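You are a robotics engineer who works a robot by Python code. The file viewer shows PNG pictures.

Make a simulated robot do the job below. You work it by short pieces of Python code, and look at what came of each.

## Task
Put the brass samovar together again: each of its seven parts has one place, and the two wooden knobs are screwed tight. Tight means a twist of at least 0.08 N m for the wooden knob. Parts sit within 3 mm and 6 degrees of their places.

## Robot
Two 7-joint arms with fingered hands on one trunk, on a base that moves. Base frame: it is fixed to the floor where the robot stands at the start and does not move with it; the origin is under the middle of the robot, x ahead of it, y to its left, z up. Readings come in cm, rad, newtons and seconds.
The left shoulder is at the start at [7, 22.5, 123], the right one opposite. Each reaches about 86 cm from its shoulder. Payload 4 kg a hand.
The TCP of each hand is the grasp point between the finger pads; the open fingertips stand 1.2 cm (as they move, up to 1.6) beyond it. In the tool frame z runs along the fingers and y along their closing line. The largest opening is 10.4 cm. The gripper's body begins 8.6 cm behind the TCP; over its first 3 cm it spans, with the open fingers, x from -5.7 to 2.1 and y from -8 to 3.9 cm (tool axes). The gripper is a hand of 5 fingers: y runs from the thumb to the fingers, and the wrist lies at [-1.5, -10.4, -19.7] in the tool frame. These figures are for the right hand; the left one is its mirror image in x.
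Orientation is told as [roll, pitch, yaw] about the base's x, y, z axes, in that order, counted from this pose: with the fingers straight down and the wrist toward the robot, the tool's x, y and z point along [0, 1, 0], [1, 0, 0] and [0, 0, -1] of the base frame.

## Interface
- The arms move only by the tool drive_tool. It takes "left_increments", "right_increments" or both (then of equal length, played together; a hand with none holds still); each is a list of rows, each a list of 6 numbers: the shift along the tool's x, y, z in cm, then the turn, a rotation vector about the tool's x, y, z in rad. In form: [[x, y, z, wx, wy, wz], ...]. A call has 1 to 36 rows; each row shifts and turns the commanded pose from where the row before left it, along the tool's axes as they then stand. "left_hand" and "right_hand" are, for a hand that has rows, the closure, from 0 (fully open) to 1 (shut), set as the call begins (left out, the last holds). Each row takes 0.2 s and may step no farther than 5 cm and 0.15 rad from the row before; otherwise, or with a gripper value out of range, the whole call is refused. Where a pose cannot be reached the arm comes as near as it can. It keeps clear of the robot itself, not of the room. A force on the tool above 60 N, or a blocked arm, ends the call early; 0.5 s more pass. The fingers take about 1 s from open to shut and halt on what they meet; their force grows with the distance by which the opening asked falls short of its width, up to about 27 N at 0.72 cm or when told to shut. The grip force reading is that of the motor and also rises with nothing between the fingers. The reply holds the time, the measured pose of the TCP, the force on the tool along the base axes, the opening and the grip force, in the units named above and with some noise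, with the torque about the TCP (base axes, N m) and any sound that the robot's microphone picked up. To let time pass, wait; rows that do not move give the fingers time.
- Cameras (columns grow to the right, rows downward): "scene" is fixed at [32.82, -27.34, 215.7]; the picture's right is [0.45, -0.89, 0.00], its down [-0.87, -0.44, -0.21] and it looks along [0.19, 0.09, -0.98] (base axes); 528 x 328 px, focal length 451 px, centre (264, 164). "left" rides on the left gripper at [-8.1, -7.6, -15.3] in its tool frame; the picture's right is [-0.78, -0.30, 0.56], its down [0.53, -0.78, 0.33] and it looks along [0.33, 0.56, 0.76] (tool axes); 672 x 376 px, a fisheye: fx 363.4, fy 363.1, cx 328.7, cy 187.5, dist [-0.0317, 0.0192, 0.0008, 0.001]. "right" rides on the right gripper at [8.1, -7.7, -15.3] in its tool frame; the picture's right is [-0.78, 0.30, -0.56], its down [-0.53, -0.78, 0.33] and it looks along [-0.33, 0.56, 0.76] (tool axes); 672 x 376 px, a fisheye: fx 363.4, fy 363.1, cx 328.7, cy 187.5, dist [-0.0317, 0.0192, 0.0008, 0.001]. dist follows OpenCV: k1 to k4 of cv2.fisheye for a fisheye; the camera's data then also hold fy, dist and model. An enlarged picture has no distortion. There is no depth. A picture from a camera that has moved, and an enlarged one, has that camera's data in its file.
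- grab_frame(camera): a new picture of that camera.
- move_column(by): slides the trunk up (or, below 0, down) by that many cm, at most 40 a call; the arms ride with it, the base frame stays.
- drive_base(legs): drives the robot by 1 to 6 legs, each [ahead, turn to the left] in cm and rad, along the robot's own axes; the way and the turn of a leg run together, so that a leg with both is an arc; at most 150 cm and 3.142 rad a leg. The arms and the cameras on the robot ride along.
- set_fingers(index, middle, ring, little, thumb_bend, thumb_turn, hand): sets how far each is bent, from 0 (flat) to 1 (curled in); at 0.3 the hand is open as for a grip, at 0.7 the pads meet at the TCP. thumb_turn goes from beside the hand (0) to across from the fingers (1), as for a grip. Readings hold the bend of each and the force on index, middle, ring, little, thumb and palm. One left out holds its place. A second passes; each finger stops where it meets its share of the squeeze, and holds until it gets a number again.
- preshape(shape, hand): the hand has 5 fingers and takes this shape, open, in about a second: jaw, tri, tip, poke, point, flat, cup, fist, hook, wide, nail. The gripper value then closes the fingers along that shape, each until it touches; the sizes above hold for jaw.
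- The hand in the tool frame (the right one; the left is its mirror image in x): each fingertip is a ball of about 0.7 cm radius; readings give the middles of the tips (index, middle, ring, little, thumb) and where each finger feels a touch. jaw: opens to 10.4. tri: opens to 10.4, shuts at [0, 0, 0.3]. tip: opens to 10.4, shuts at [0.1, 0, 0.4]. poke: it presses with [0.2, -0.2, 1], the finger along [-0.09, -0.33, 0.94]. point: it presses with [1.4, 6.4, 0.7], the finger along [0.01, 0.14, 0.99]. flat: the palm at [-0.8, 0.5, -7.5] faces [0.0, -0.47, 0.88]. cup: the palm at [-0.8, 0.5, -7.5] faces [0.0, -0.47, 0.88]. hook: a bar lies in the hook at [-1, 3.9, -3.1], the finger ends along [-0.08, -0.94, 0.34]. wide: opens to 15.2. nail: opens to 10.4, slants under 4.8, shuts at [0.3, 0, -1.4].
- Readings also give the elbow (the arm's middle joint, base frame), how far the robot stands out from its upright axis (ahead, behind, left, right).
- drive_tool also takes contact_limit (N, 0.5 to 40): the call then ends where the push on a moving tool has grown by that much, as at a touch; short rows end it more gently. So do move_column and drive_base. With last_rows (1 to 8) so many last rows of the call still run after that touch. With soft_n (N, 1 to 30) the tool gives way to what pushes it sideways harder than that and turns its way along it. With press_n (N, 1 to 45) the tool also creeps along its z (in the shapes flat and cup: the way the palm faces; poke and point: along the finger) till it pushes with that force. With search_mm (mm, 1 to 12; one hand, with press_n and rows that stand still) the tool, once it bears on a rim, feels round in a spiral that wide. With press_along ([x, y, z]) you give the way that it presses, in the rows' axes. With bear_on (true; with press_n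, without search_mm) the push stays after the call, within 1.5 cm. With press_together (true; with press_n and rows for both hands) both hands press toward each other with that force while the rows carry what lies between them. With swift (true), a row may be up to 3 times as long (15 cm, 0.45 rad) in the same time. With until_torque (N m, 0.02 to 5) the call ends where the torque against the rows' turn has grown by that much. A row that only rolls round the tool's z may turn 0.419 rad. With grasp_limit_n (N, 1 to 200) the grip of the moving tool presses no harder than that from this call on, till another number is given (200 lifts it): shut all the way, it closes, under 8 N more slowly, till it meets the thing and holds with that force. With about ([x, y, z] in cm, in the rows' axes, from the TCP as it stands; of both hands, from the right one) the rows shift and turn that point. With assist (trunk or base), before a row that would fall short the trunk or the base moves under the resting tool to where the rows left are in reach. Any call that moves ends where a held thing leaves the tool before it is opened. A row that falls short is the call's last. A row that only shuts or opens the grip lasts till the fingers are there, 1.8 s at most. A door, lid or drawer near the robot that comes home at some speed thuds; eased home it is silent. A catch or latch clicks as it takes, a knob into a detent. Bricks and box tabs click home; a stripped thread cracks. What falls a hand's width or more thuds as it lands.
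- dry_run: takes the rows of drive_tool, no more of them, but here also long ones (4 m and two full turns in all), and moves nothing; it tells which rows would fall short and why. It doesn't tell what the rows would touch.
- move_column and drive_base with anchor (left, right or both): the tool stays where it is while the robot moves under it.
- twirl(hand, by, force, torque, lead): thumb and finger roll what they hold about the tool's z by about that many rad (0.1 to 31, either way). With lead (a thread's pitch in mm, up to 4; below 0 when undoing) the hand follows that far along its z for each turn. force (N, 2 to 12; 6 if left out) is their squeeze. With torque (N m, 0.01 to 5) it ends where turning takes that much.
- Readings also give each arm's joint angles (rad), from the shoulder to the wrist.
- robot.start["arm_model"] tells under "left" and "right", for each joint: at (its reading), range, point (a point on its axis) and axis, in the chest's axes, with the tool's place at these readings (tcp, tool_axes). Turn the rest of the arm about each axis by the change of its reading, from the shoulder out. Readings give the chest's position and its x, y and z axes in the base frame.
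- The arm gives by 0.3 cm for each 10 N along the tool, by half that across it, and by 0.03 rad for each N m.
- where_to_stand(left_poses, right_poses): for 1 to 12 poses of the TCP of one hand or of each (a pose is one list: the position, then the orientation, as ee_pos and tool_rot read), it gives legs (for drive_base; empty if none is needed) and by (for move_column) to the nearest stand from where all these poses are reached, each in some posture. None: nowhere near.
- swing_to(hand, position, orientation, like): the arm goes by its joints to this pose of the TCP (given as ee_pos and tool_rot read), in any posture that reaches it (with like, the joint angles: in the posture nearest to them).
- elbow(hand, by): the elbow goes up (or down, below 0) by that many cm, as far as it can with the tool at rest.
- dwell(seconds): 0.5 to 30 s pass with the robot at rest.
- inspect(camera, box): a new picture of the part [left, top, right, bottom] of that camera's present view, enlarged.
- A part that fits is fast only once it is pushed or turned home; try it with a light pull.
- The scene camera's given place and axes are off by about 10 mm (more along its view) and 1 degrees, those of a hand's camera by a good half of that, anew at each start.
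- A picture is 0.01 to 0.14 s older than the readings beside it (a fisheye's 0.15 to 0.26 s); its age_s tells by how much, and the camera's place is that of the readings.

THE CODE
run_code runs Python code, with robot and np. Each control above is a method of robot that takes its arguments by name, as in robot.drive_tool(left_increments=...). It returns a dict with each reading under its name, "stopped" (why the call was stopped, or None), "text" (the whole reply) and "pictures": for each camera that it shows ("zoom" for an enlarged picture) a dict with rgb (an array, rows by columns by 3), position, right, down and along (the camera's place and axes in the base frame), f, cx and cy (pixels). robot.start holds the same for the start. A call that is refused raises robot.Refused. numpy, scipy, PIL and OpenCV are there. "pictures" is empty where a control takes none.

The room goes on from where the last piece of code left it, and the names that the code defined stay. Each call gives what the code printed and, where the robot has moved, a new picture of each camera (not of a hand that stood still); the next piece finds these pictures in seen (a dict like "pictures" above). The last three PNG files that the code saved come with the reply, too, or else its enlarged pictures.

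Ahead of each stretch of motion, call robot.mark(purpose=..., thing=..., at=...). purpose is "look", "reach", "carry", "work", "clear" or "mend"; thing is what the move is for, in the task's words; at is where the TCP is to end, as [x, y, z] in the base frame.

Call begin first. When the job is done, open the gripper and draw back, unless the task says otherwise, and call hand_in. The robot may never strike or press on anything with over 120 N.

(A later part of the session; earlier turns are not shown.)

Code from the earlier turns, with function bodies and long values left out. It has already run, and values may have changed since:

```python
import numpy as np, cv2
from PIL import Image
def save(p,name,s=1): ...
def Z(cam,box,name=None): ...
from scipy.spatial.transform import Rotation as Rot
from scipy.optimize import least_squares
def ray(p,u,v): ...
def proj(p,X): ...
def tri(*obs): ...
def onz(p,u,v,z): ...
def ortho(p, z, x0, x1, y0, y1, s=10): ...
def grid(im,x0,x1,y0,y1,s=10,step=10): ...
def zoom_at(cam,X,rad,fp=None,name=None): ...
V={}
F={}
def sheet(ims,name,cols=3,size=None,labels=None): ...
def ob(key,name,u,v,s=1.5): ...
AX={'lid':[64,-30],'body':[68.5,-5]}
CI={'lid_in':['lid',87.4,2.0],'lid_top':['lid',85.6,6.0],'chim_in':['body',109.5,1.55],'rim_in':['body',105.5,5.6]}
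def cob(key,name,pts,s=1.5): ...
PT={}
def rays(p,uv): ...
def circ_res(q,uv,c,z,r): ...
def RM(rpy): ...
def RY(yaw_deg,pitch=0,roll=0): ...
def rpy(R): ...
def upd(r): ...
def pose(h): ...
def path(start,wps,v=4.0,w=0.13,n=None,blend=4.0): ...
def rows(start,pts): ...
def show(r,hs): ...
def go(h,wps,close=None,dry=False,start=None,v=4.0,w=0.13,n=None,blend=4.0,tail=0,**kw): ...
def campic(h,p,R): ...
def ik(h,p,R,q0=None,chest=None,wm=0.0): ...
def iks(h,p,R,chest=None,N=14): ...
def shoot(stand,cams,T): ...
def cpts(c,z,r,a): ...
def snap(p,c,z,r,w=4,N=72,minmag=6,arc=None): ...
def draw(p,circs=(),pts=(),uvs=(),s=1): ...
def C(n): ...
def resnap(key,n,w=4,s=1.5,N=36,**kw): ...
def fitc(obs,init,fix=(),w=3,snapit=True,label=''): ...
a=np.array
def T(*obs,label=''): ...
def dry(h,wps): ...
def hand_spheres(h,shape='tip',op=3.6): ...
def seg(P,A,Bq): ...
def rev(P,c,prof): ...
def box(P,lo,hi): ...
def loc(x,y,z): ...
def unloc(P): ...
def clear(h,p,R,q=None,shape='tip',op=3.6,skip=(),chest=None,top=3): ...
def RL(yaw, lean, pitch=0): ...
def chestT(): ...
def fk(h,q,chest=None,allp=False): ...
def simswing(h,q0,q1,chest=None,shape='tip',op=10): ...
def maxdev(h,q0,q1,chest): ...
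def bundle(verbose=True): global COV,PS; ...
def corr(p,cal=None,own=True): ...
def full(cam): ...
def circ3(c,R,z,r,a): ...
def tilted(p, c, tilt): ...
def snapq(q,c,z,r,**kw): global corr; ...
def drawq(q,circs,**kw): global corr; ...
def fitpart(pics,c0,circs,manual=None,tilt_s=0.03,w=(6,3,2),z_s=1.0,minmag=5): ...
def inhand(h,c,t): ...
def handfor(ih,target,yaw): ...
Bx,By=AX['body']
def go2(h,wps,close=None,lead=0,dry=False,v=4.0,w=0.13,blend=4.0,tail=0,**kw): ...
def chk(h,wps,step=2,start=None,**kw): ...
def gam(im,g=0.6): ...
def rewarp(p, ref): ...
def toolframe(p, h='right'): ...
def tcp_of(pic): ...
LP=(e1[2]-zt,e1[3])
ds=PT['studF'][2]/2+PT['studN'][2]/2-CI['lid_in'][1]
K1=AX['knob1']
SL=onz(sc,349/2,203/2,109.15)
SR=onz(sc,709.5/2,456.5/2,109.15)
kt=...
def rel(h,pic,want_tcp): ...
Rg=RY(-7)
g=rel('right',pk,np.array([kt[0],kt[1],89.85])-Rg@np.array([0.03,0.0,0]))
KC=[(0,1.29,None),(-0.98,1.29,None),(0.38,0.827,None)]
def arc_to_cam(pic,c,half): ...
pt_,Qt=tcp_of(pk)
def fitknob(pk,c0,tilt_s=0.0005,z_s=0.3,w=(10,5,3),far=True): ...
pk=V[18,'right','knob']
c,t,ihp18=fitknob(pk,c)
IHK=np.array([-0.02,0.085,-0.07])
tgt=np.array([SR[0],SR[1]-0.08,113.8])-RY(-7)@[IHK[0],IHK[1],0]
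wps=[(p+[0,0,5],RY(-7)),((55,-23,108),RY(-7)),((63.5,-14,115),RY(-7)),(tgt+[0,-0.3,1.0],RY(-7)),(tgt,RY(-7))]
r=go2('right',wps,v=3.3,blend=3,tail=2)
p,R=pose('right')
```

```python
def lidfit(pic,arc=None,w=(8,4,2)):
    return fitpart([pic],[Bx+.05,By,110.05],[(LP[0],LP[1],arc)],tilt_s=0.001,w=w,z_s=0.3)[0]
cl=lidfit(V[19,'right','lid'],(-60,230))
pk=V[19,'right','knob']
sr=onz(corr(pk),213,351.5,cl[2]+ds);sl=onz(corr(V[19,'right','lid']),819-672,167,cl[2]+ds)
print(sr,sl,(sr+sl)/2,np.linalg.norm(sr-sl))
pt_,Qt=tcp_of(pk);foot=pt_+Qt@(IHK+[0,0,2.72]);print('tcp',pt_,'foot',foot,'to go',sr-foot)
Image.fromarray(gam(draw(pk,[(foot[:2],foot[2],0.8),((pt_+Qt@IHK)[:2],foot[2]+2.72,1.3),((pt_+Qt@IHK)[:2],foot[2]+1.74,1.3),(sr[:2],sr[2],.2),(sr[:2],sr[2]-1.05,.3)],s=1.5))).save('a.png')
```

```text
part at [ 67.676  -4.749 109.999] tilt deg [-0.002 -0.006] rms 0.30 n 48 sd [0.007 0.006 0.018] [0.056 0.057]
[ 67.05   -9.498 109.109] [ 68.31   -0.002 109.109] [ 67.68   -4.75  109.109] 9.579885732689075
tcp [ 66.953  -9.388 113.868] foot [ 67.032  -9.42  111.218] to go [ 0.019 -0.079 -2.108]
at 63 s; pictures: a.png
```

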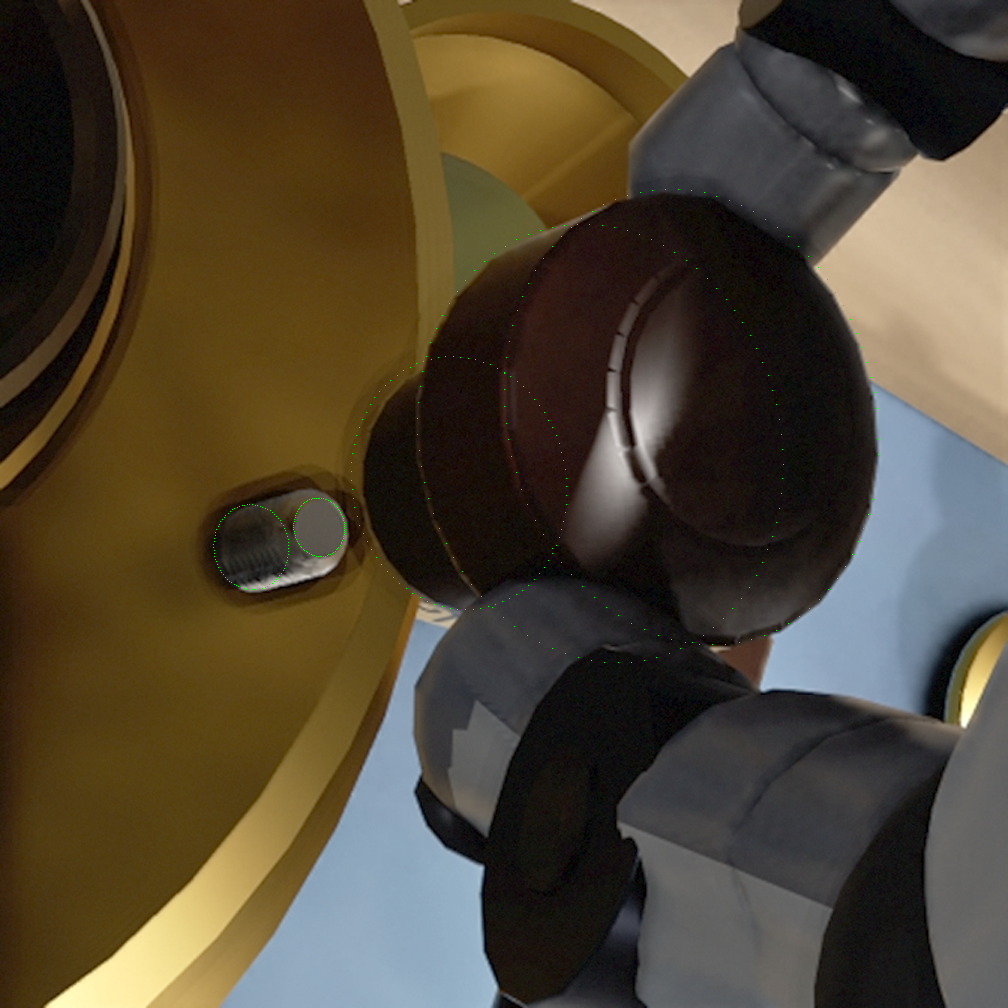

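```python
p,R=pose('right');d=np.array([0.02,-0.07,0]);zstart=p[2]
pts=[(p+d+[0,0,-0.5],R),(p+d+[0,0,-1.0],R),(p+d+[0,0,-1.5],R)]+[(p+d+[0,0,-1.5-0.22*k],R) for k in range(1,10)]
r=upd(robot.drive_tool(right_increments=rows((p,R),pts),contact_limit=2.5));show(r,['right']);print(r['right_fingertips'],r['right_touch'])
p,R=pose('right')
shoot(20,['right'],{'knob':(p-[0,0,1.2],3),'lid':((Bx,By-2,109),7.5)})
cl=lidfit(V[20,'right','lid'],(-40,220))
pt_,Qt=tcp_of(V[20,'right','knob']);top=pt_+Qt@IHK;print('knob top edge rel lid',top-cl,'stud rel',sr-[67.676,-4.749,109.999])
sheet([gam(rewarp(V[19,'right','knob'],V[20,'right','knob'])),gam(V[20,'right','knob']['rgb'])],'b.png',2)
```

```text
t 66.4 stopped: stopped in row 12 (right hand): the force on the tool changed by as much as was asked; the commanded pose now lies on the row's line, as far along as the tool got
right pos [67.03, -9.52, 110.66] rot [ 0.06  0.11 -7.16] F [-0.6, -1.0, 1.5] M [0.01, -0.03, 0.0] open 2.3 grip 8.0 ff [6.9, 0.1, 0.0, 0.0, 7.0, 0.0]
   q [1.927, 0.314, -1.768, 1.792, -1.906, 1.312, -1.665] elbow [43.82, -37.74, 134.32] chest z 123.61
  > right joints allow a turn about the tool's z of: [2.094, -0.873]
  > stopped in row 12 (right hand): the force on the tool changed by as much as was asked; the commanded pose now lies on the row's line, as far along as the tool got
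[[-0.01, 1.7, 0.4], [-0.89, -0.24, -5.88], [-2.54, -0.32, -6.53], [-3.69, -0.59, -7.02], [-0.01, -1.8, 0.23]] [[-0.02, 1.27, 0.39], None, None, None, [0.01, -1.2, 0.16]]
[(20, 'right', 'knob'), (20, 'right', 'lid')]
part at [ 67.691  -4.755 110.033] tilt deg [-0.001 -0.012] rms 0.24 n 47 sd [0.007 0.006 0.018] [0.056 0.058]
knob top edge rel lid [-0.631 -4.748  0.843] stud rel [-0.626 -4.749 -0.89 ]
at 66 s; pictures: scene, right, b.png
```

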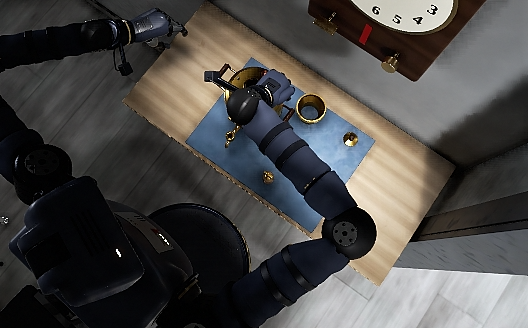

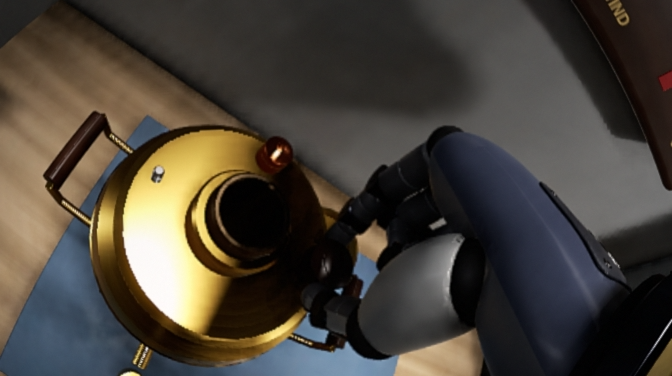

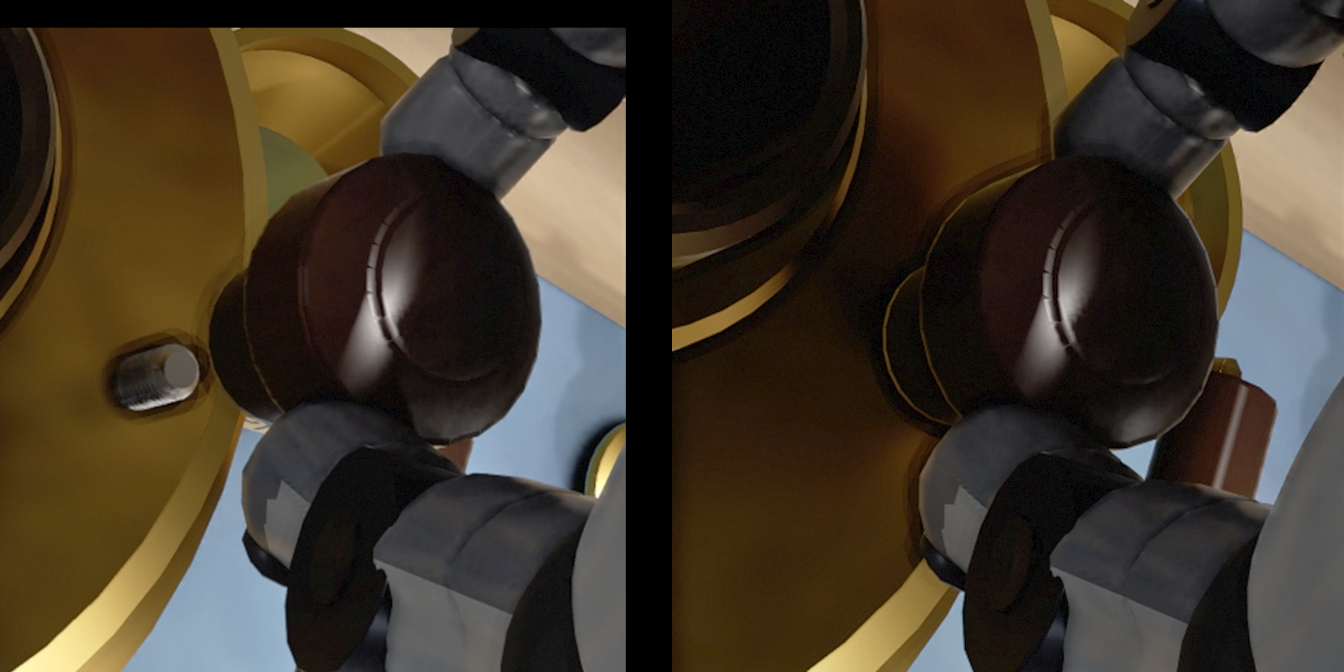

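```python
robot.mark(purpose='work',thing='wooden knob',at=[67.03,-9.52,110.4])
r=upd(robot.twirl(hand='right',by=19,force=8,torque=0.12,lead=1.0));show(r,['right']);print(r['right_fingertips'],r.get('right_touch'))
print([l for l in r['text'].split('\n') if l.startswith('right') and l.split(':')[0] not in robot.start])
p,R=pose('right')
shoot(21,['right'],{'knob':(p-[0,0,1.0],3),'lid':((Bx,By-2,109),7.5)})
cl=lidfit(V[21,'right','lid'],(-40,220))
sheet([gam(V[21,'right',k]['rgb']) for k in ('knob','lid')],'b.png',2)
```

```text
t 125.7 stopped: None
right pos [66.92, -9.65, 110.4] rot [ 0.17  0.11 -7.16] F [-0.4, 0.3, -0.2] M [0.0, 0.03, -0.02] open 3.1 grip 0.1 ff [0.1, 0.0, 0.0, 0.0, 1.0, 0.0]
   q [1.923, 0.316, -1.77, 1.796, -1.909, 1.309, -1.663] elbow [43.79, -37.87, 134.42] chest z 123.61
  > fingers rolled: 18.832
  > strokes: 30
[[0.47, 2.19, 0.42], [-0.86, -0.29, -5.09], [-2.44, -0.6, -5.87], [-3.62, -0.65, -6.48], [-0.58, -2.26, 0.28]] [None, None, None, None, [-0.26, -1.76, 0.32]]
['right_touch: [-, -, -, -, [-0.26, -1.76, 0.32]]']
[(21, 'right', 'knob'), (21, 'right', 'lid')]
part at [ 67.823  -4.599 110.012] tilt deg [-0.    -0.011] rms 0.33 n 48 sd [0.007 0.006 0.018] [0.056 0.058]
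at 126 s; pictures: scene, right, b.png
```

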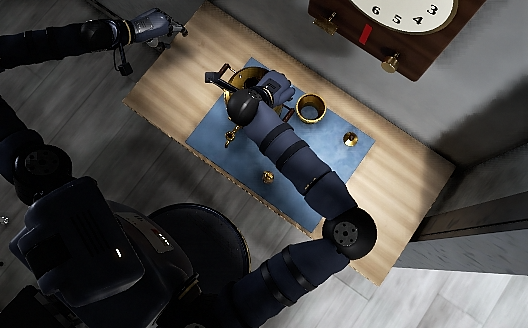

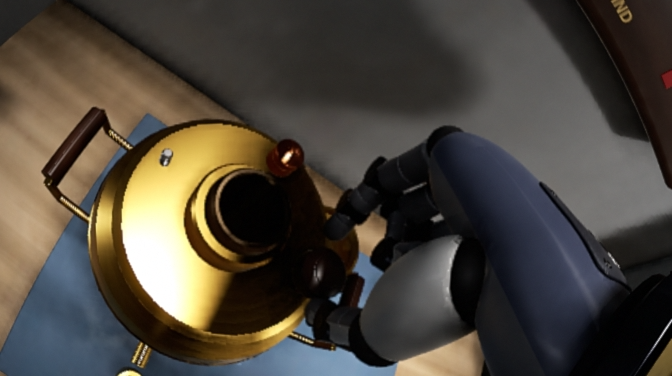

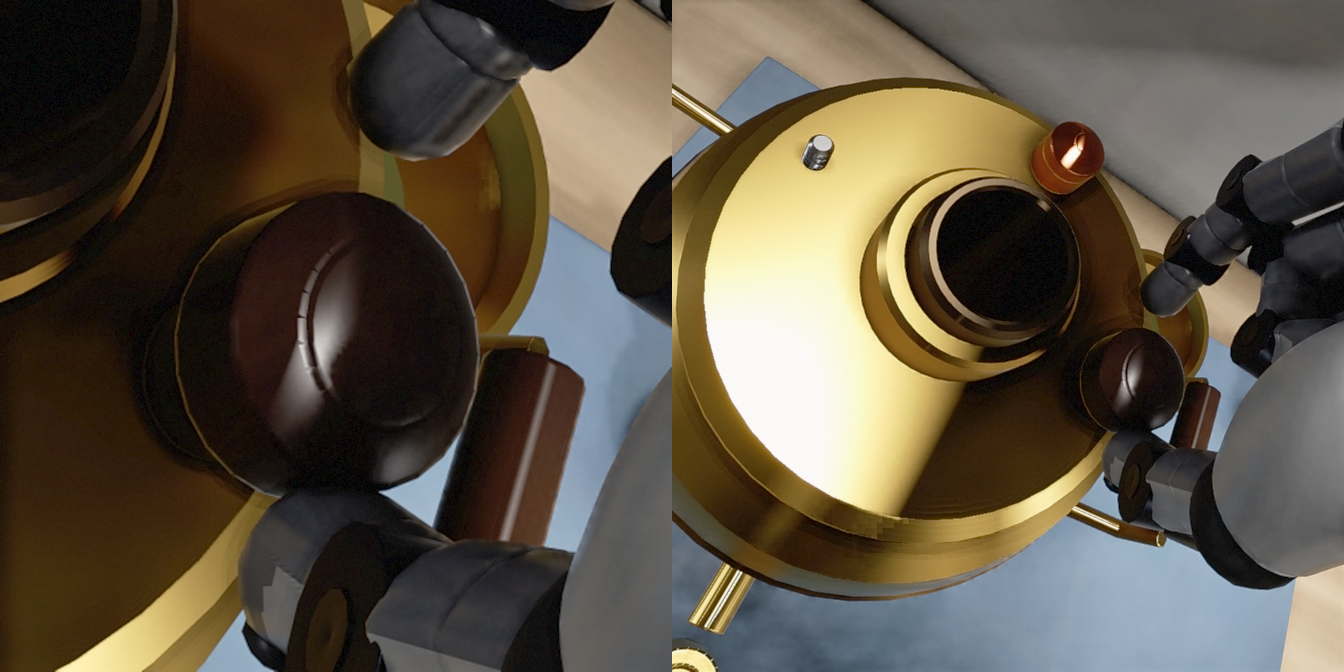

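```python
pl=V[21,'right','lid'];pk=V[21,'right','knob']
sl=onz(corr(pl),822-672,145,cl[2]+ds);dl=sl-cl;ang=np.degrees(np.arctan2(dl[1],dl[0]));print('left stud',dl,ang,'was',np.degrees(np.arctan2(4.749,.63)))
axk=cl[:2]-dl[:2]/np.linalg.norm(dl[:2])*4.79;print('knob axis',axk)
kk=fitc([(pk,[(232,330),(350,192),(479,350),(385,489),(420,213),(450,440)])],[*axk,110.6,1.3],fix=(0,1),snapit=False,label='top edge')
kk2=fitc([(pk,[(178,330),(215,455),(205,255),(190,405)])],[*axk,109.6,1.3],fix=(0,1,3),snapit=False,label='band low')
kk3=fitc([(pk,[(144,375),(165,435),(160,322)])],[*axk,108.2,.75],fix=(0,1,3),snapit=False,label='foot')
print('above plate',kk[2]-cl[2]-LP[0],kk2[2]-cl[2]-LP[0],kk3[2]-cl[2]-LP[0])
# the same, before the twirl
p20=V[20,'right','knob'];cl20=lidfit(V[20,'right','lid'],(-40,220));ax20=cl20[:2]+[-0.626,-4.749]
a1=fitc([(p20,a([(980,280),(1085,155),(1218,300),(1125,447),(1190,400)])-[672,0])],[*ax20,110.6,1.3],fix=(0,1),snapit=False,label='top edge before')
a2=fitc([(p20,a([(920,300),(950,405),(950,215)])-[672,0])],[*ax20,109.6,1.3],fix=(0,1,3),snapit=False,label='band low before')
a3=fitc([(p20,a([(885,340),(910,405),(905,280)])-[672,0])],[*ax20,108.2,.75],fix=(0,1,3),snapit=False,label='foot before')
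print('above plate',a1[2]-cl20[2]-LP[0],a2[2]-cl20[2]-LP[0],a3[2]-cl20[2]-LP[0])
pt_,Qt=tcp_of(pk);print('knob in hand',Qt.T@(kk[:3]-pt_))
zt_=zoom_at('scene',(57.3,-3.4,97),4);sheet([rewarp(V[1,'scene','tap'],zt_),zt_],'a.png',2)
for nm,key in [('5 lid',(5,'right','lid'))]: pass
print('mat under key',fitc([(V[6,'right','key'],a([(850,600),(970,638),(1090,605),(1126,550)])-[672,0])],[*(PT['keyAF'][:2]/2+PT['keyAN'][:2]/2),87.2,1.6],fix=(0,1),snapit=False))
```

```text
left stud [ 1.351  4.579 -0.89 ] 73.55763626409417 was 82.44329299963722
knob axis [66.468 -9.193]
top edge [ 66.468  -9.193 110.595   1.294] rms 3.15 n 6
band low [ 66.468  -9.193 109.641   1.3  ] rms 2.35 n 4
foot [ 66.468  -9.193 107.925   0.75 ] rms 2.69 n 3
above plate 2.5886134411044566 1.6353277612329435 -0.08077816490407486
part at [ 67.691  -4.755 110.033] tilt deg [-0.001 -0.012] rms 0.24 n 47 sd [0.007 0.006 0.018] [0.056 0.058]
top edge before [ 67.065  -9.504 110.958   1.278] rms 4.03 n 5
band low before [ 67.065  -9.504 109.951   1.3  ] rms 3.42 n 3
foot before [ 67.065  -9.504 108.279   0.75 ] rms 3.97 n 3
above plate 2.9315740143393043 1.924202071812175 0.2527516493481272
knob in hand [ 0.228 -0.508 -0.088]
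 [ 53.065 -17.086  87.541   1.625] rms 0.61 n 4
mat under key [ 53.065 -17.086  87.541   1.625]
at 126 s; pictures: a.png
```

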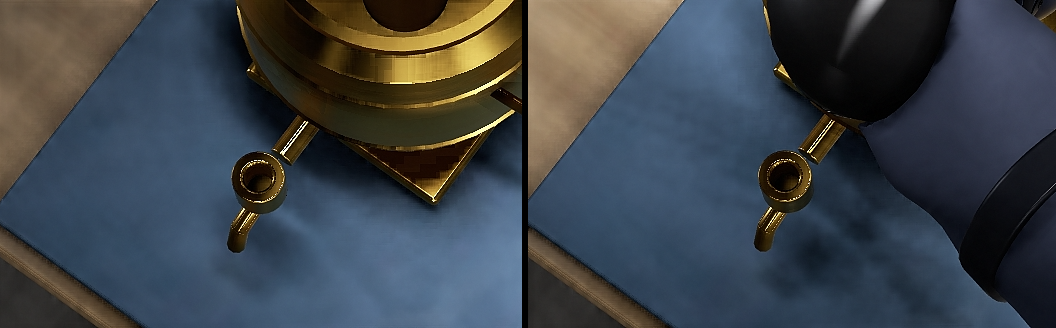

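```python
p,R=pose('right')
want=cl[:2]+4.79*np.array([np.cos(np.radians(-97.5)),np.sin(np.radians(-97.5))])
dxy=want-(pt_+Qt@[0,0.04,0])[:2];print(dxy)
robot.mark(purpose='work',thing='wooden knob',at=(p+[*dxy,0]).tolist())
rw=rows((p,R),[(p+[*dxy,0.0],R)])+[[0]*6]*5
r=upd(robot.drive_tool(right_increments=rw,right_hand=1.0,grasp_limit_n=15));show(r,['right']);print(r['right_fingertips'],r.get('right_touch'),r.get('right_mean force'))
p,R=pose('right')
shoot(22,['right'],{'knob':(p-[0,0,1.0],3),'lid':((Bx,By-2,109),7.5)})
cl=lidfit(V[22,'right','lid'],(-40,220))
sheet([gam(V[22,'right',k]['rgb']) for k in ('knob','lid')],'b.png',2)
```

```text
[0.215 0.14 ]
t 127.4 stopped: None
right pos [67.08, -9.53, 110.33] rot [ 0.06  0.11 -7.16] F [-0.8, -1.0, 0.3] M [0.01, -0.01, 0.03] open 1.62 grip 14.8 ff [15.6, 0.1, 0.0, 0.1, 17.2, 0.0]
   q [1.922, 0.311, -1.772, 1.785, -1.909, 1.307, -1.669] elbow [44.02, -37.84, 134.04] chest z 123.61
  > right joints allow a turn about the tool's z of: [2.094, -0.873]
[[0.12, 1.08, 0.41], [-0.83, -0.35, -5.23], [-2.52, -0.64, -5.94], [-3.55, -0.82, -6.62], [-0.26, -2.29, 0.28]] [[0.03, 0.66, 0.4], None, None, None, [-0.11, -1.96, 0.39]] [-1.78, -0.94, 0.43]
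[(22, 'right', 'knob'), (22, 'right', 'lid')]
part at [ 67.737  -4.609 109.971] tilt deg [ 0.001 -0.007] rms 0.21 n 47 sd [0.006 0.006 0.017] [0.056 0.057]
at 127 s; pictures: scene, right, b.png
```

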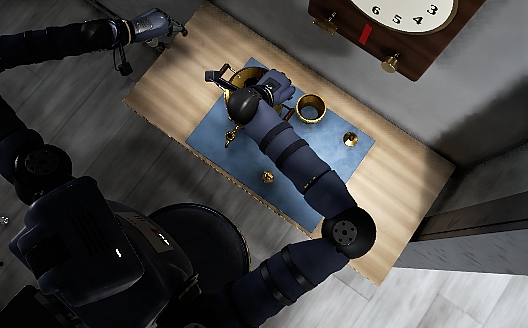

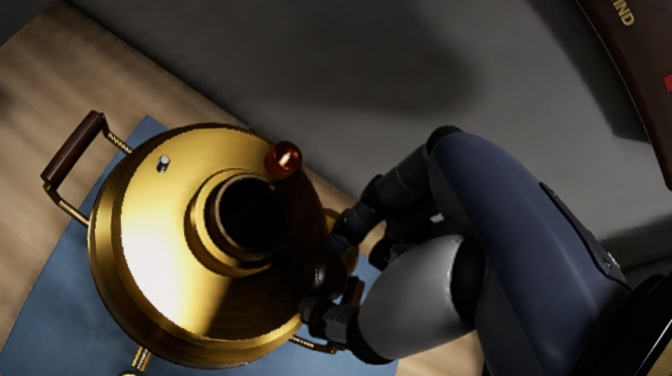

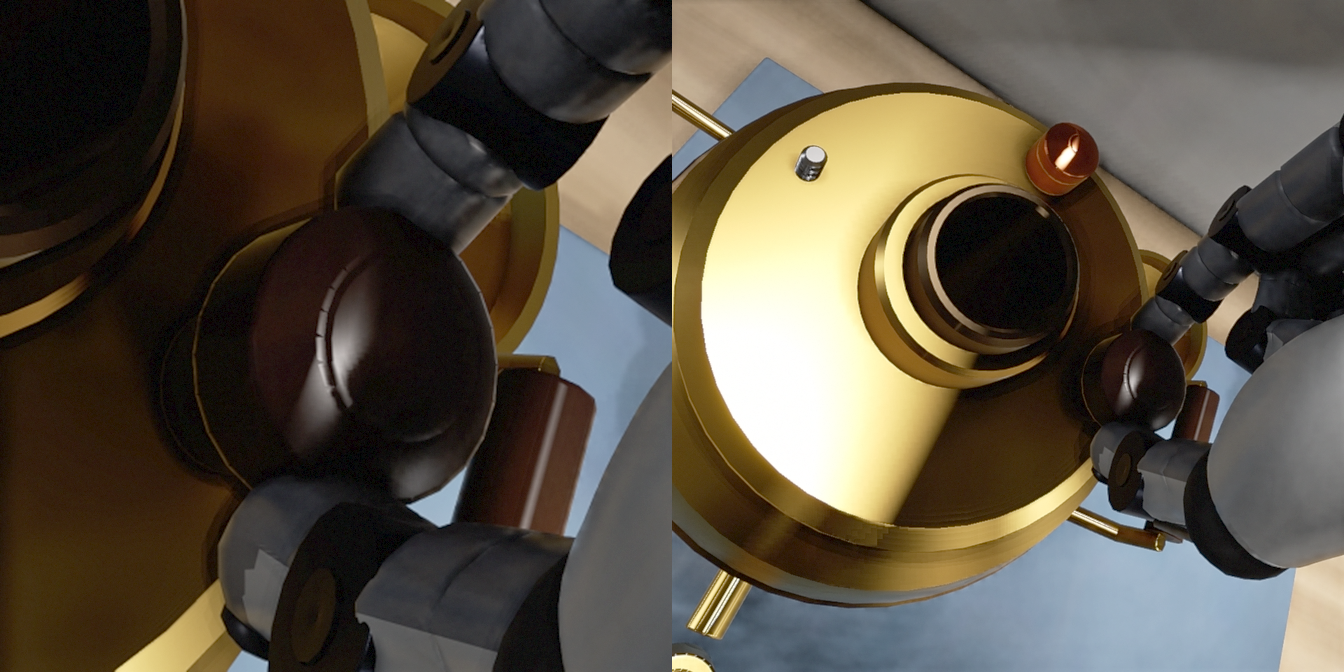

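```python
def wrench(r,h):
    return np.array(r[h+'_wrist_force']),np.array(r[h+'_moment'])
r=upd(robot.drive_tool(right_increments=[[0,0,0,0,0,0.04]]*20,about=[-0.04,-0.62,0],until_torque=0.11));show(r,['right']);print(r['right_fingertips'],r.get('right_touch'))
p,R=pose('right')
shoot(23,['right'],{'knob':(p-[0,0,1.0],3),'lid':((Bx,By-2,109),7.5)})
cl=lidfit(V[23,'right','lid'],(-40,220))
sheet([gam(V[23,'right',k]['rgb']) for k in ('knob','lid')],'b.png',2)
```

```text
t 129.6 stopped: stopped in row 7 (right hand): the torque grew by the amount asked; the commanded pose is now the measured one
right pos [67.06, -9.68, 110.49] rot [  0.    -0.23 -19.71] F [-1.3, -0.9, 0.5] M [0.03, 0.0, 0.16] open 1.4 grip 14.7 ff [14.6, 0.0, 0.0, 0.1, 17.4, 0.0]
   q [1.934, 0.243, -1.782, 1.751, -1.895, 1.438, -1.461] elbow [44.71, -35.95, 134.79] chest z 123.61
  > right joints allow a turn about the tool's z of: [1.92, -1.047]
  > stopped in row 7 (right hand): the torque grew by the amount asked; the commanded pose is now the measured one
[[0.12, 1.08, 0.41], [-0.84, -0.27, -5.73], [-2.43, -0.37, -6.61], [-3.73, -0.5, -7.0], [-0.24, -2.37, 0.38]] [[0.08, 0.63, 0.38], None, None, None, [-0.16, -1.84, 0.28]]
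[(23, 'right', 'knob'), (23, 'right', 'lid')]
part at [ 67.854  -4.622 110.024] tilt deg [ 0.002 -0.009] rms 0.30 n 48 sd [0.006 0.006 0.017] [0.057 0.057]
at 130 s; pictures: scene, right, b.png
```

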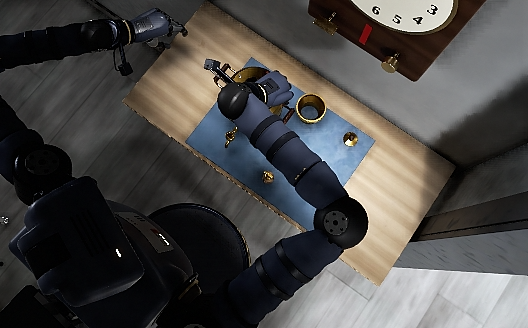

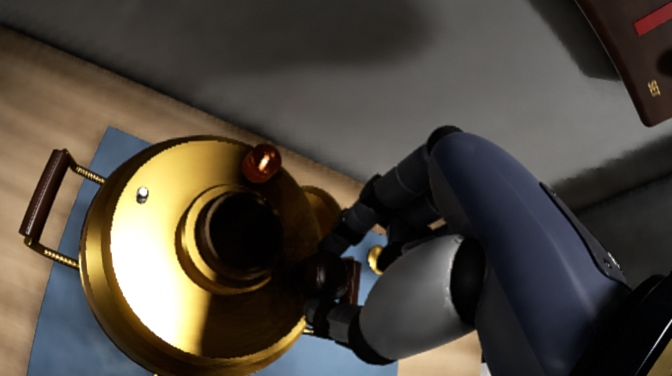

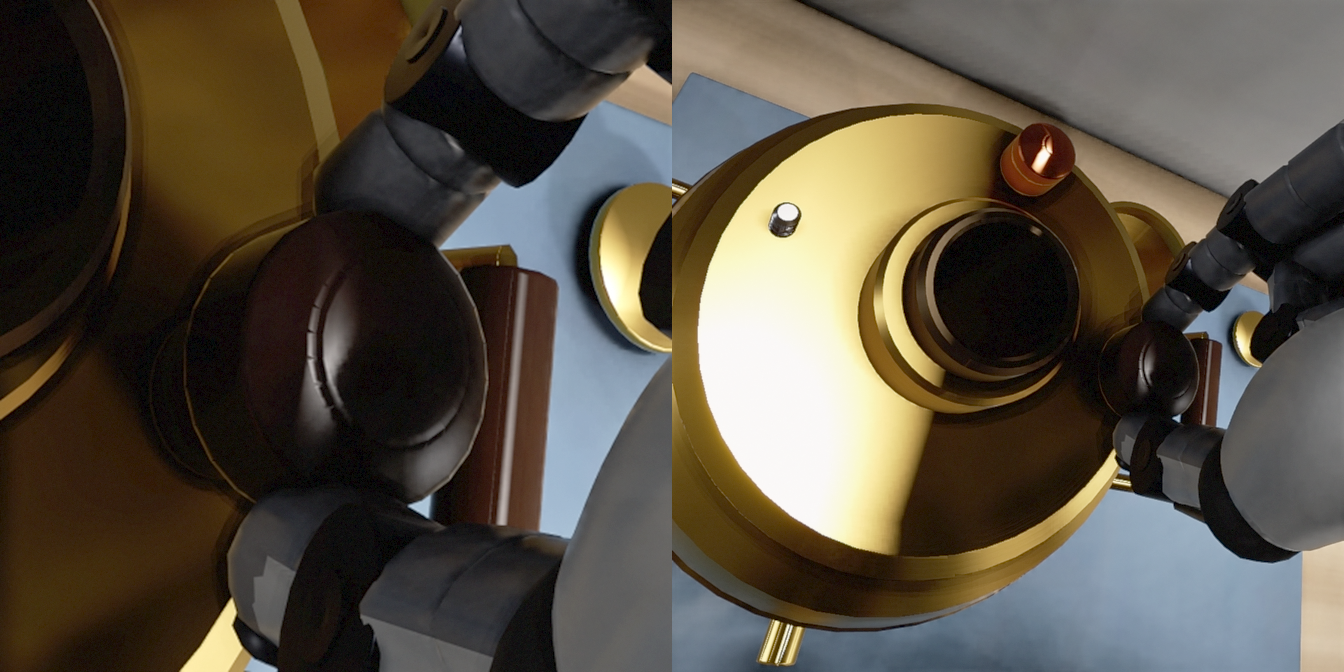

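```python
r=upd(robot.dwell(seconds=0.6));show(r,['right']);print([l for l in r['text'].split('\n') if 'mean' in l])
p,R=pose('right')
KEY=(PT['keyAF']+PT['keyAN'])/2;print(KEY,AX['tap'],CI['tap_top'],AX['cap'])
```

```text
t 130.2 stopped: None
right pos [67.06, -9.68, 110.49] rot [  0.    -0.23 -19.71] F [-2.2, -2.2, 1.0] M [0.0, -0.01, 0.16] open 1.4 grip 14.6 ff [14.6, 0.0, 0.0, 0.0, 17.6, 0.0]
   q [1.934, 0.244, -1.782, 1.751, -1.895, 1.438, -1.463] elbow [44.71, -35.95, 134.79] chest z 123.61
['left_mean force: [-0.2, 0.03, -0.03]', 'right_mean force: [-1.75, -2.15, 0.3]']
[ 53.065 -17.086  94.221] [56.539 -3.383] ['tap', np.float64(98.03309443067026), np.float64(1.185603851245669)] [ 74.538 -32.556]
at 130 s; pictures: scene
```

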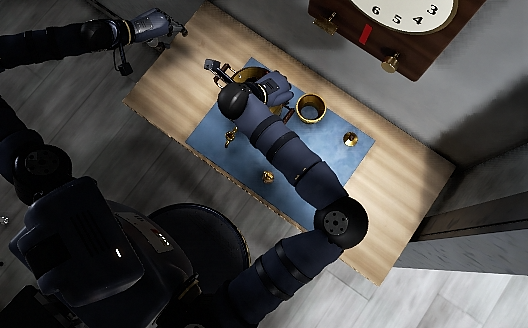

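```python
def onx(q,u,v,x):
    o,d=ray(q,u,v);return o+d*(x-o[0])/d[0]
q=toolframe(V[15,'right','lid'])
for nm,(u,v),xs in [('DIP',(936-672,140),(0.9,1.2)),('PIP',(1002-672,68),(1.2,1.6))]: print(nm,[onx(q,u,v,x).round(2) for x in xs])
B=AX['body']
k=(0,'right','top')
fitc([(k,[(180,440),(300,497),(435,519)]),((1,'right','top'),a([(945,597),(1130,634),(1230,620)])-[672,0])],[*B,104,7.8],fix=(0,1),snapit=False,label='upper bead')
fitc([(k,[(36,190),(200,393),(290,430),(420,464),(520,462)]),((1,'right','top'),a([(797,400),(940,560),(1120,595)])-[672,0])],[*B,105,7.6],fix=(0,1),snapit=False,label='cone foot')
fitc([(k,[(222,344),(297,385),(450,416)]),((1,'right','top'),a([(968,527),(1120,558)])-[672,0])],[*B,106.8,6.3],fix=(0,1),snapit=False,label='neck foot')
fitc([((1,'left','top'),a([(716,310),(890,104),(1265,410),(1060,613)])-[672,0])],[*B,104,8],fix=(0,1),snapit=False,label='body max')
kh=fitc([((0,'right','key'),[(275,355),(350,428),(438,370)]),((5,'right','key'),a([(250,1030),(410,917),(515,990),(370,1100)])-[0,672]),((6,'right','key'),a([(749,490),(910,380),(1100,490),(950,590)])-[672,0])],[53,-17,89.5,1.6],snapit=False,label='holder top')
fitc([((5,'right','key'),a([(303,1025),(410,951),(465,998),(350,1064)])-[0,672]),((6,'right','key'),a([(820,478),(1037,475),(935,542)])-[672,0])],[*kh[:2],89.7,.9],fix=(0,1),snapit=False,label='key collar')
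print(unloc([*AX['tap'],98]))
shoot(24,['right'],{'tapz':((56.5,-3.4,98),3)})
sheet([gam(V[16,'right','knob']['rgb'])[:10,:10],gam(cv2.resize(F[17,'right']['rgb'][40:200,80:240],None,fx=4,fy=4,interpolation=cv2.INTER_CUBIC))],'a.png',2)
```

```text
DIP [array([ 0.9 ,  2.2 , -0.93]), array([ 1.2 ,  1.82, -1.52])]
PIP [array([ 1.2 ,  3.07, -3.29]), array([ 1.6 ,  2.49, -3.97])]
upper bead [ 67.683  -4.729 104.152   7.72 ] rms 3.75 n 6
cone foot [ 67.683  -4.729 105.912   7.291] rms 4.39 n 8
neck foot [ 67.683  -4.729 106.59    6.153] rms 1.25 n 5
body max [ 67.683  -4.729 103.792   7.782] rms 1.47 n 4
holder top [ 53.074 -17.063  89.596   1.604] rms 2.40 n 11
key collar [ 53.074 -17.063  89.803   0.975] rms 1.46 n 7
[-11.225  -0.002  98.   ]
[]
at 130 s; pictures: a.png
```

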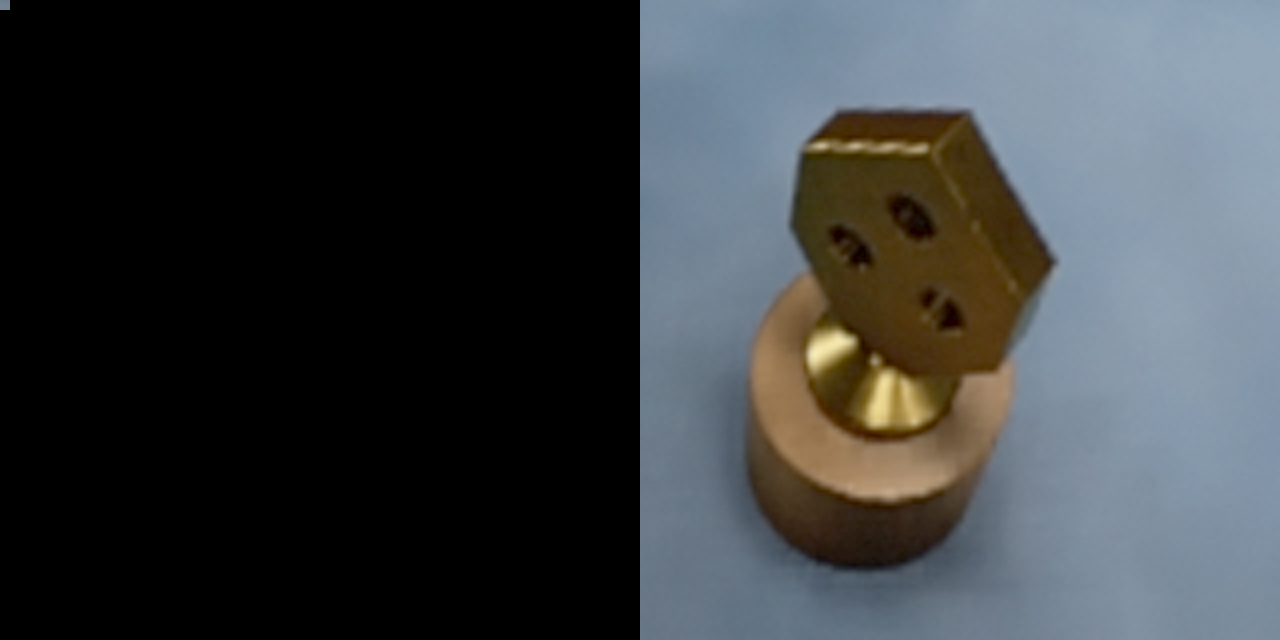

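```python
p,R=pose('right')
RK=RY(-6.9,-9)
pre=np.array([KEY[0],KEY[1],97.6])
wps=[(p+[0,0,4.5],RY(-19)),((59,-15,113),RY(-12,-4)),((53.5,-17,104),RK),(pre,RK)]
go2('right',wps,dry=True,blend=3);chk('right',wps,op=4.6,skip=('table',),blend=3)
dry('right',wps+[(pre-[0,0,4],RK),(pre+[0,0,7],RK),((55.5,-3.4,106),RK),((56.5,-3.4,102),RK)])
robot.mark(purpose='clear',thing='wooden knob',at=(p+[0,0,4.5]).tolist())
r=go2('right',wps,close=0.55,lead=2,blend=3,tail=2)
shoot(25,['right','scene'],{'key':((*KEY[:2],92),3),'lidtop':((Bx,By,109),7),'tap':((56.5,-3.4,98),3)})
sheet([gam(draw(V[25,'right',k],[C('tap_top'),(kh[:2],kh[2],kh[3])],PT.values())) for k in ('key','tap') if (25,'right',k) in V],'a.png',2);save(V[25,'scene','lidtop'],'b.png',2)
```

```text
10 rows: every row is in reach
   [ 67.1  -9.7 111.8] [(2.6, 'chimney', 'thumb'), (3.2, 'body', 'finger')]
   [ 64.3 -11.5 114.3] [(5.7, 'chimney', 'finger'), (5.9, 'body', 'finger')]
   [ 58.4 -15.2 111.6] [(6.2, 'hR', 'finger'), (6.7, 'body', 'finger')]
   [ 54.4 -16.7 105.2] [(5.0, 'hR', 'finger'), (7.5, 'body', 'finger')]
   [ 53.2 -17.1  98.9] [(5.4, 'hR', 'finger'), (7.3, 'body', 'finger')]
every row is in reach
right fingertips at the last pose, as now bent (base frame): [[57.6, -3.3, 101.7], [55.4, -3.9, 107.6], [54.8, -5.6, 108.4], [54.5, -6.7, 108.7], [54.3, -3.3, 101.2]]
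t 133.9 stopped: None
right pos [53.16, -16.88, 97.47] rot [ 0.   -8.77 -7.16] F [-1.0, 0.2, -0.3] M [-0.01, 0.01, 0.0] open 4.74 grip 0.2 ff [0.1, 0.0, 0.1, 0.0, 0.0, 0.0]
   q [1.726, 0.576, -2.073, 2.44, -2.592, 1.468, -1.157] elbow [40.55, -45.52, 126.9] chest z 123.46
  > right joints allow a turn about the tool's z of: [4.887, -1.222]
[(25, 'right', 'key'), (25, 'right', 'tap'), (25, 'scene', 'key'), (25, 'scene', 'lidtop'), (25, 'scene', 'tap')]
at 134 s; pictures: scene, right, a.png, b.png
```

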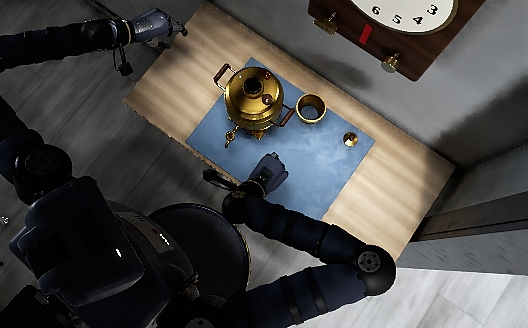

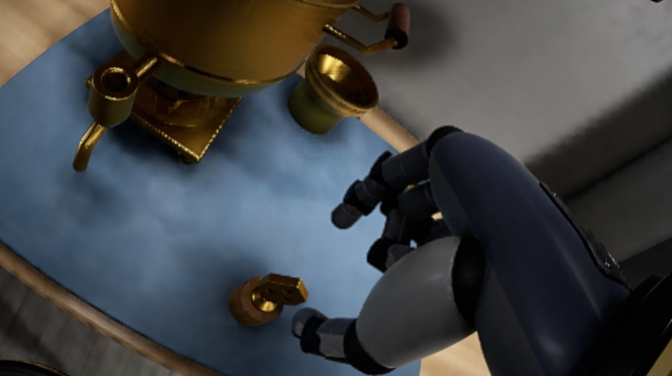

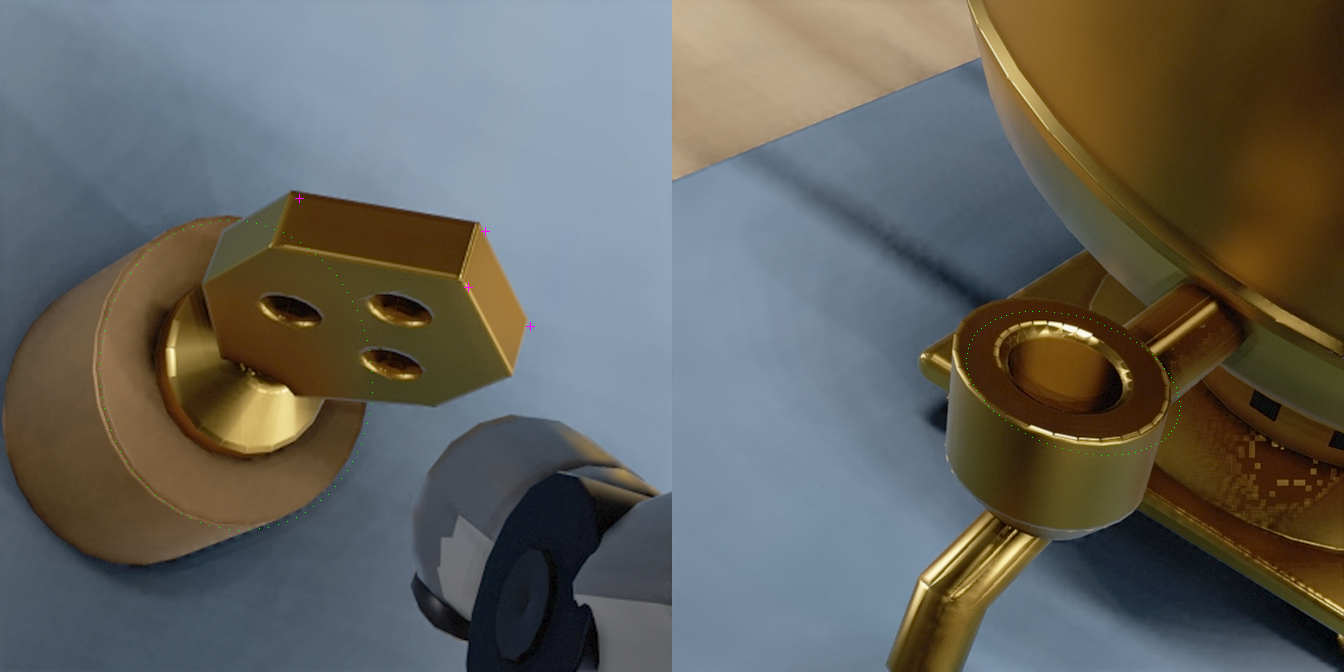

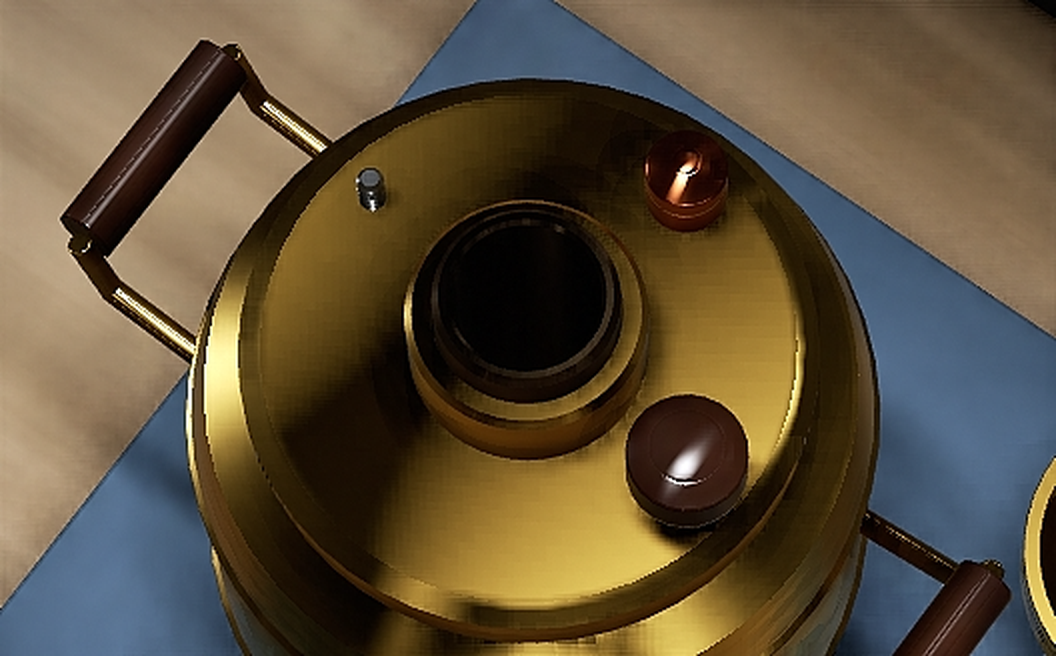

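```python
def fitpts(pic,obs,zs=0.1):
    q=corr(pic)
    f=lambda d:np.concatenate([proj(q,np.array(X)+d)-[u,v] for X,u,v in obs]+[[d[2]/zs]])
    r=least_squares(f,np.zeros(3));print('shift',r.x,'rms %.2f'%np.sqrt((r.fun**2).mean()));return r.x
pk=V[25,'right','key']
dk=fitpts(pk,[(PT['keyAF'],479,222),(PT['keyAN'],461,280),(PT['keyLF'],292,191),(PT['keyRF'],527,321)],zs=0.03)
kc=np.array([KEY[0],KEY[1],93.25])+dk
g=rel('right',pk,kc-RK@np.array([0.05,0.0,0.35]))
robot.mark(purpose='reach',thing='tap key',at=g.tolist())
r=go2('right',[(g,RK)],close=0.78,v=1.2,tail=2);print(g,r['right_fingertips'])
shoot(26,['right'],{'key':((*KEY[:2],92.3),2.6)})
pk=V[26,'right','key'];pt_,Qt=tcp_of(pk)
Image.fromarray(gam(draw(pk,[(kh[:2],kh[2],kh[3])],[PT[n] for n in ('keyAF','keyAN','keyLF','keyRF')],s=1.5))).save('a.png')
```

```text
shift [0.039 0.091 0.02 ] rms 1.12
t 135.6 stopped: None
right pos [53.07, -17.32, 93.42] rot [-0.11 -8.82 -6.65] F [-0.4, -0.6, 0.4] M [0.02, -0.02, 0.05] open 2.19 grip 0.0 ff [0.0, 0.0, 0.1, 0.0, 0.0, 0.0]
   q [1.632, 0.572, -2.152, 2.391, -2.738, 1.443, -1.133] elbow [40.62, -45.2, 124.18] chest z 123.46
  > right joints allow a turn about the tool's z of: [5.061, -1.222]
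[ 53.156 -17.224  93.417] [[0.12, 1.8, 0.36], [-0.88, -0.4, -4.66], [-2.54, -0.75, -5.6], [-3.54, -0.83, -6.13], [-0.05, -2.0, 0.31]]
[(26, 'right', 'key')]
at 136 s; pictures: scene, right, a.png
```

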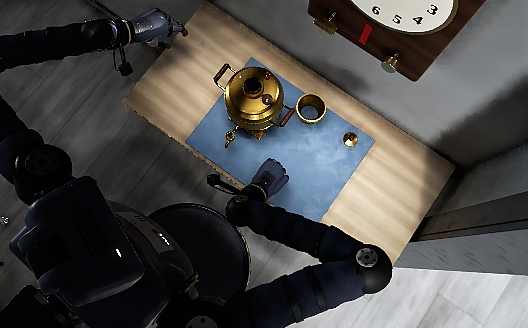

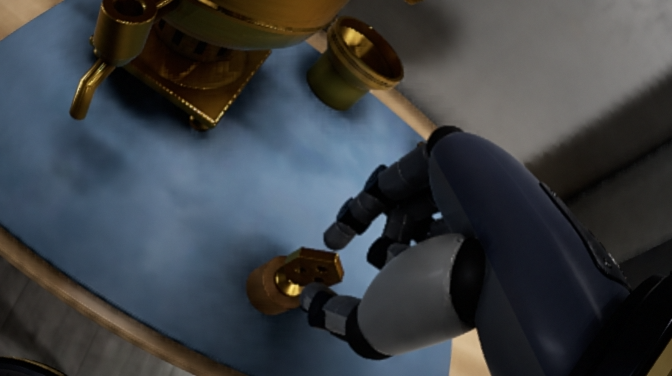

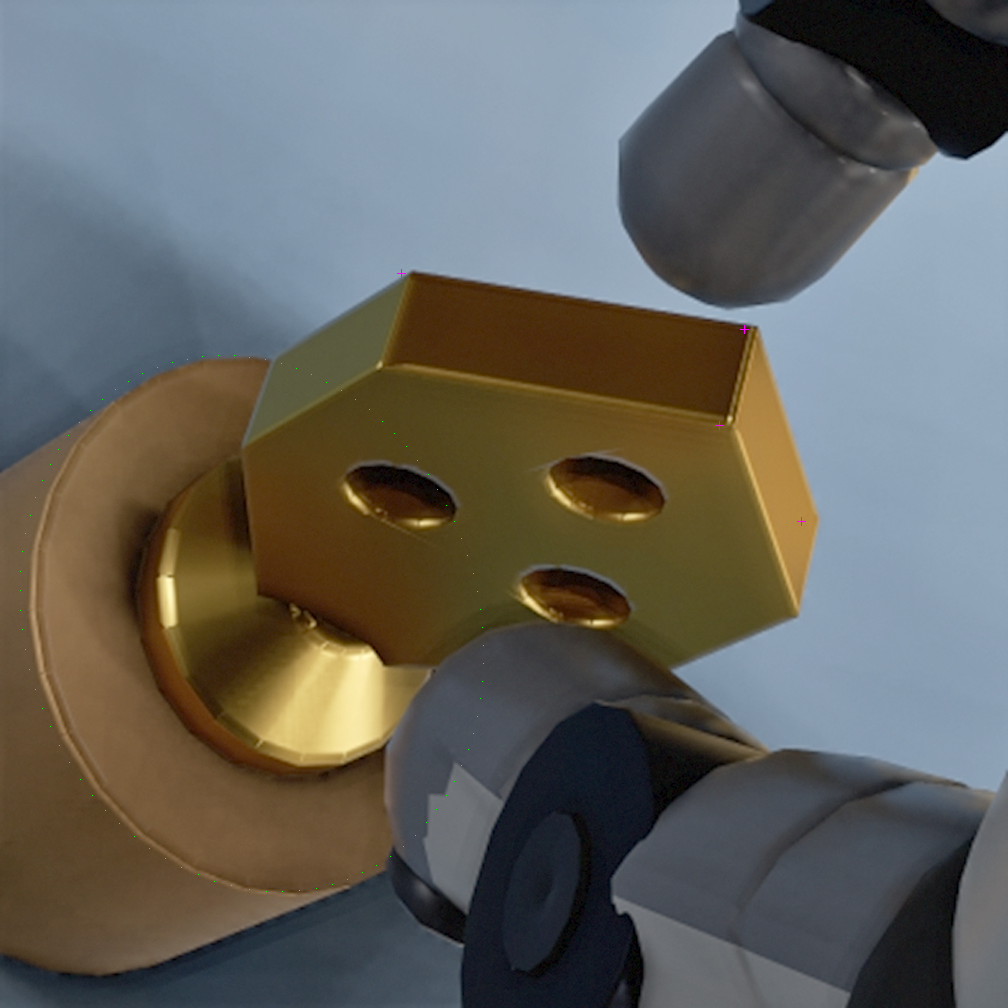

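```python
dk=fitpts(pk,[(PT['keyAF'],756/1.5,326/1.5),(PT['keyAN'],729/1.5,428/1.5),(PT['keyLF'],411/1.5,271/1.5),(PT['keyRF'],818/1.5,515/1.5)],zs=0.05)
ihk=Qt.T@(np.array([KEY[0],KEY[1],93.25])+dk-pt_);print('pinch point in hand',ihk)
sh=np.array([ihk[0]-0.05,ihk[1]+0.03,ihk[2]-0.35]);sh=np.clip(sh,-0.25,0.25);sh[np.abs(sh)<0.08]=0;print(sh)
r=upd(robot.drive_tool(right_increments=[[*map(float,sh),0,0,0]]+[[0]*6]*5,right_hand=1.0,grasp_limit_n=7));show(r,['right']);print(r['right_fingertips'],r['right_touch'],r.get('right_mean force'))
shoot(27,['right'],{'key':((*KEY[:2],92.3),2.6)})
pk=V[27,'right','key'];pt_,Qt=tcp_of(pk)
Image.fromarray(gam(draw(pk,[(kh[:2],kh[2],kh[3])],[PT[n] for n in ('keyAF','keyAN','keyLF','keyRF')],s=1.5))).save('a.png')
```

```text
shift [ 0.007 -0.032  0.058] rms 2.09
pinch point in hand [0.225 0.02  0.249]
[ 0.175  0.    -0.101]
t 137.3 stopped: None
right pos [53.05, -17.08, 93.51] rot [ 0.17 -9.17 -6.82] F [-0.6, 0.1, 0.5] M [-0.01, 0.02, 0.01] open 0.24 grip 7.2 ff [6.2, 0.0, 0.0, 0.0, 6.5, 0.1]
   q [1.627, 0.567, -2.15, 2.395, -2.747, 1.452, -1.124] elbow [40.58, -45.4, 124.17] chest z 123.46
  > right joints allow a turn about the tool's z of: [5.061, -1.222]
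[[0.13, 0.84, 0.4], [-0.9, -0.33, -5.19], [-2.47, -0.69, -6.0], [-3.59, -0.66, -6.65], [-0.18, -0.67, 0.31]] [[0.09, 0.49, 0.35], None, None, None, [-0.05, -0.1, 0.4]] [-0.34, -0.08, 0.16]
[(27, 'right', 'key')]
at 137 s; pictures: scene, right, a.png
```

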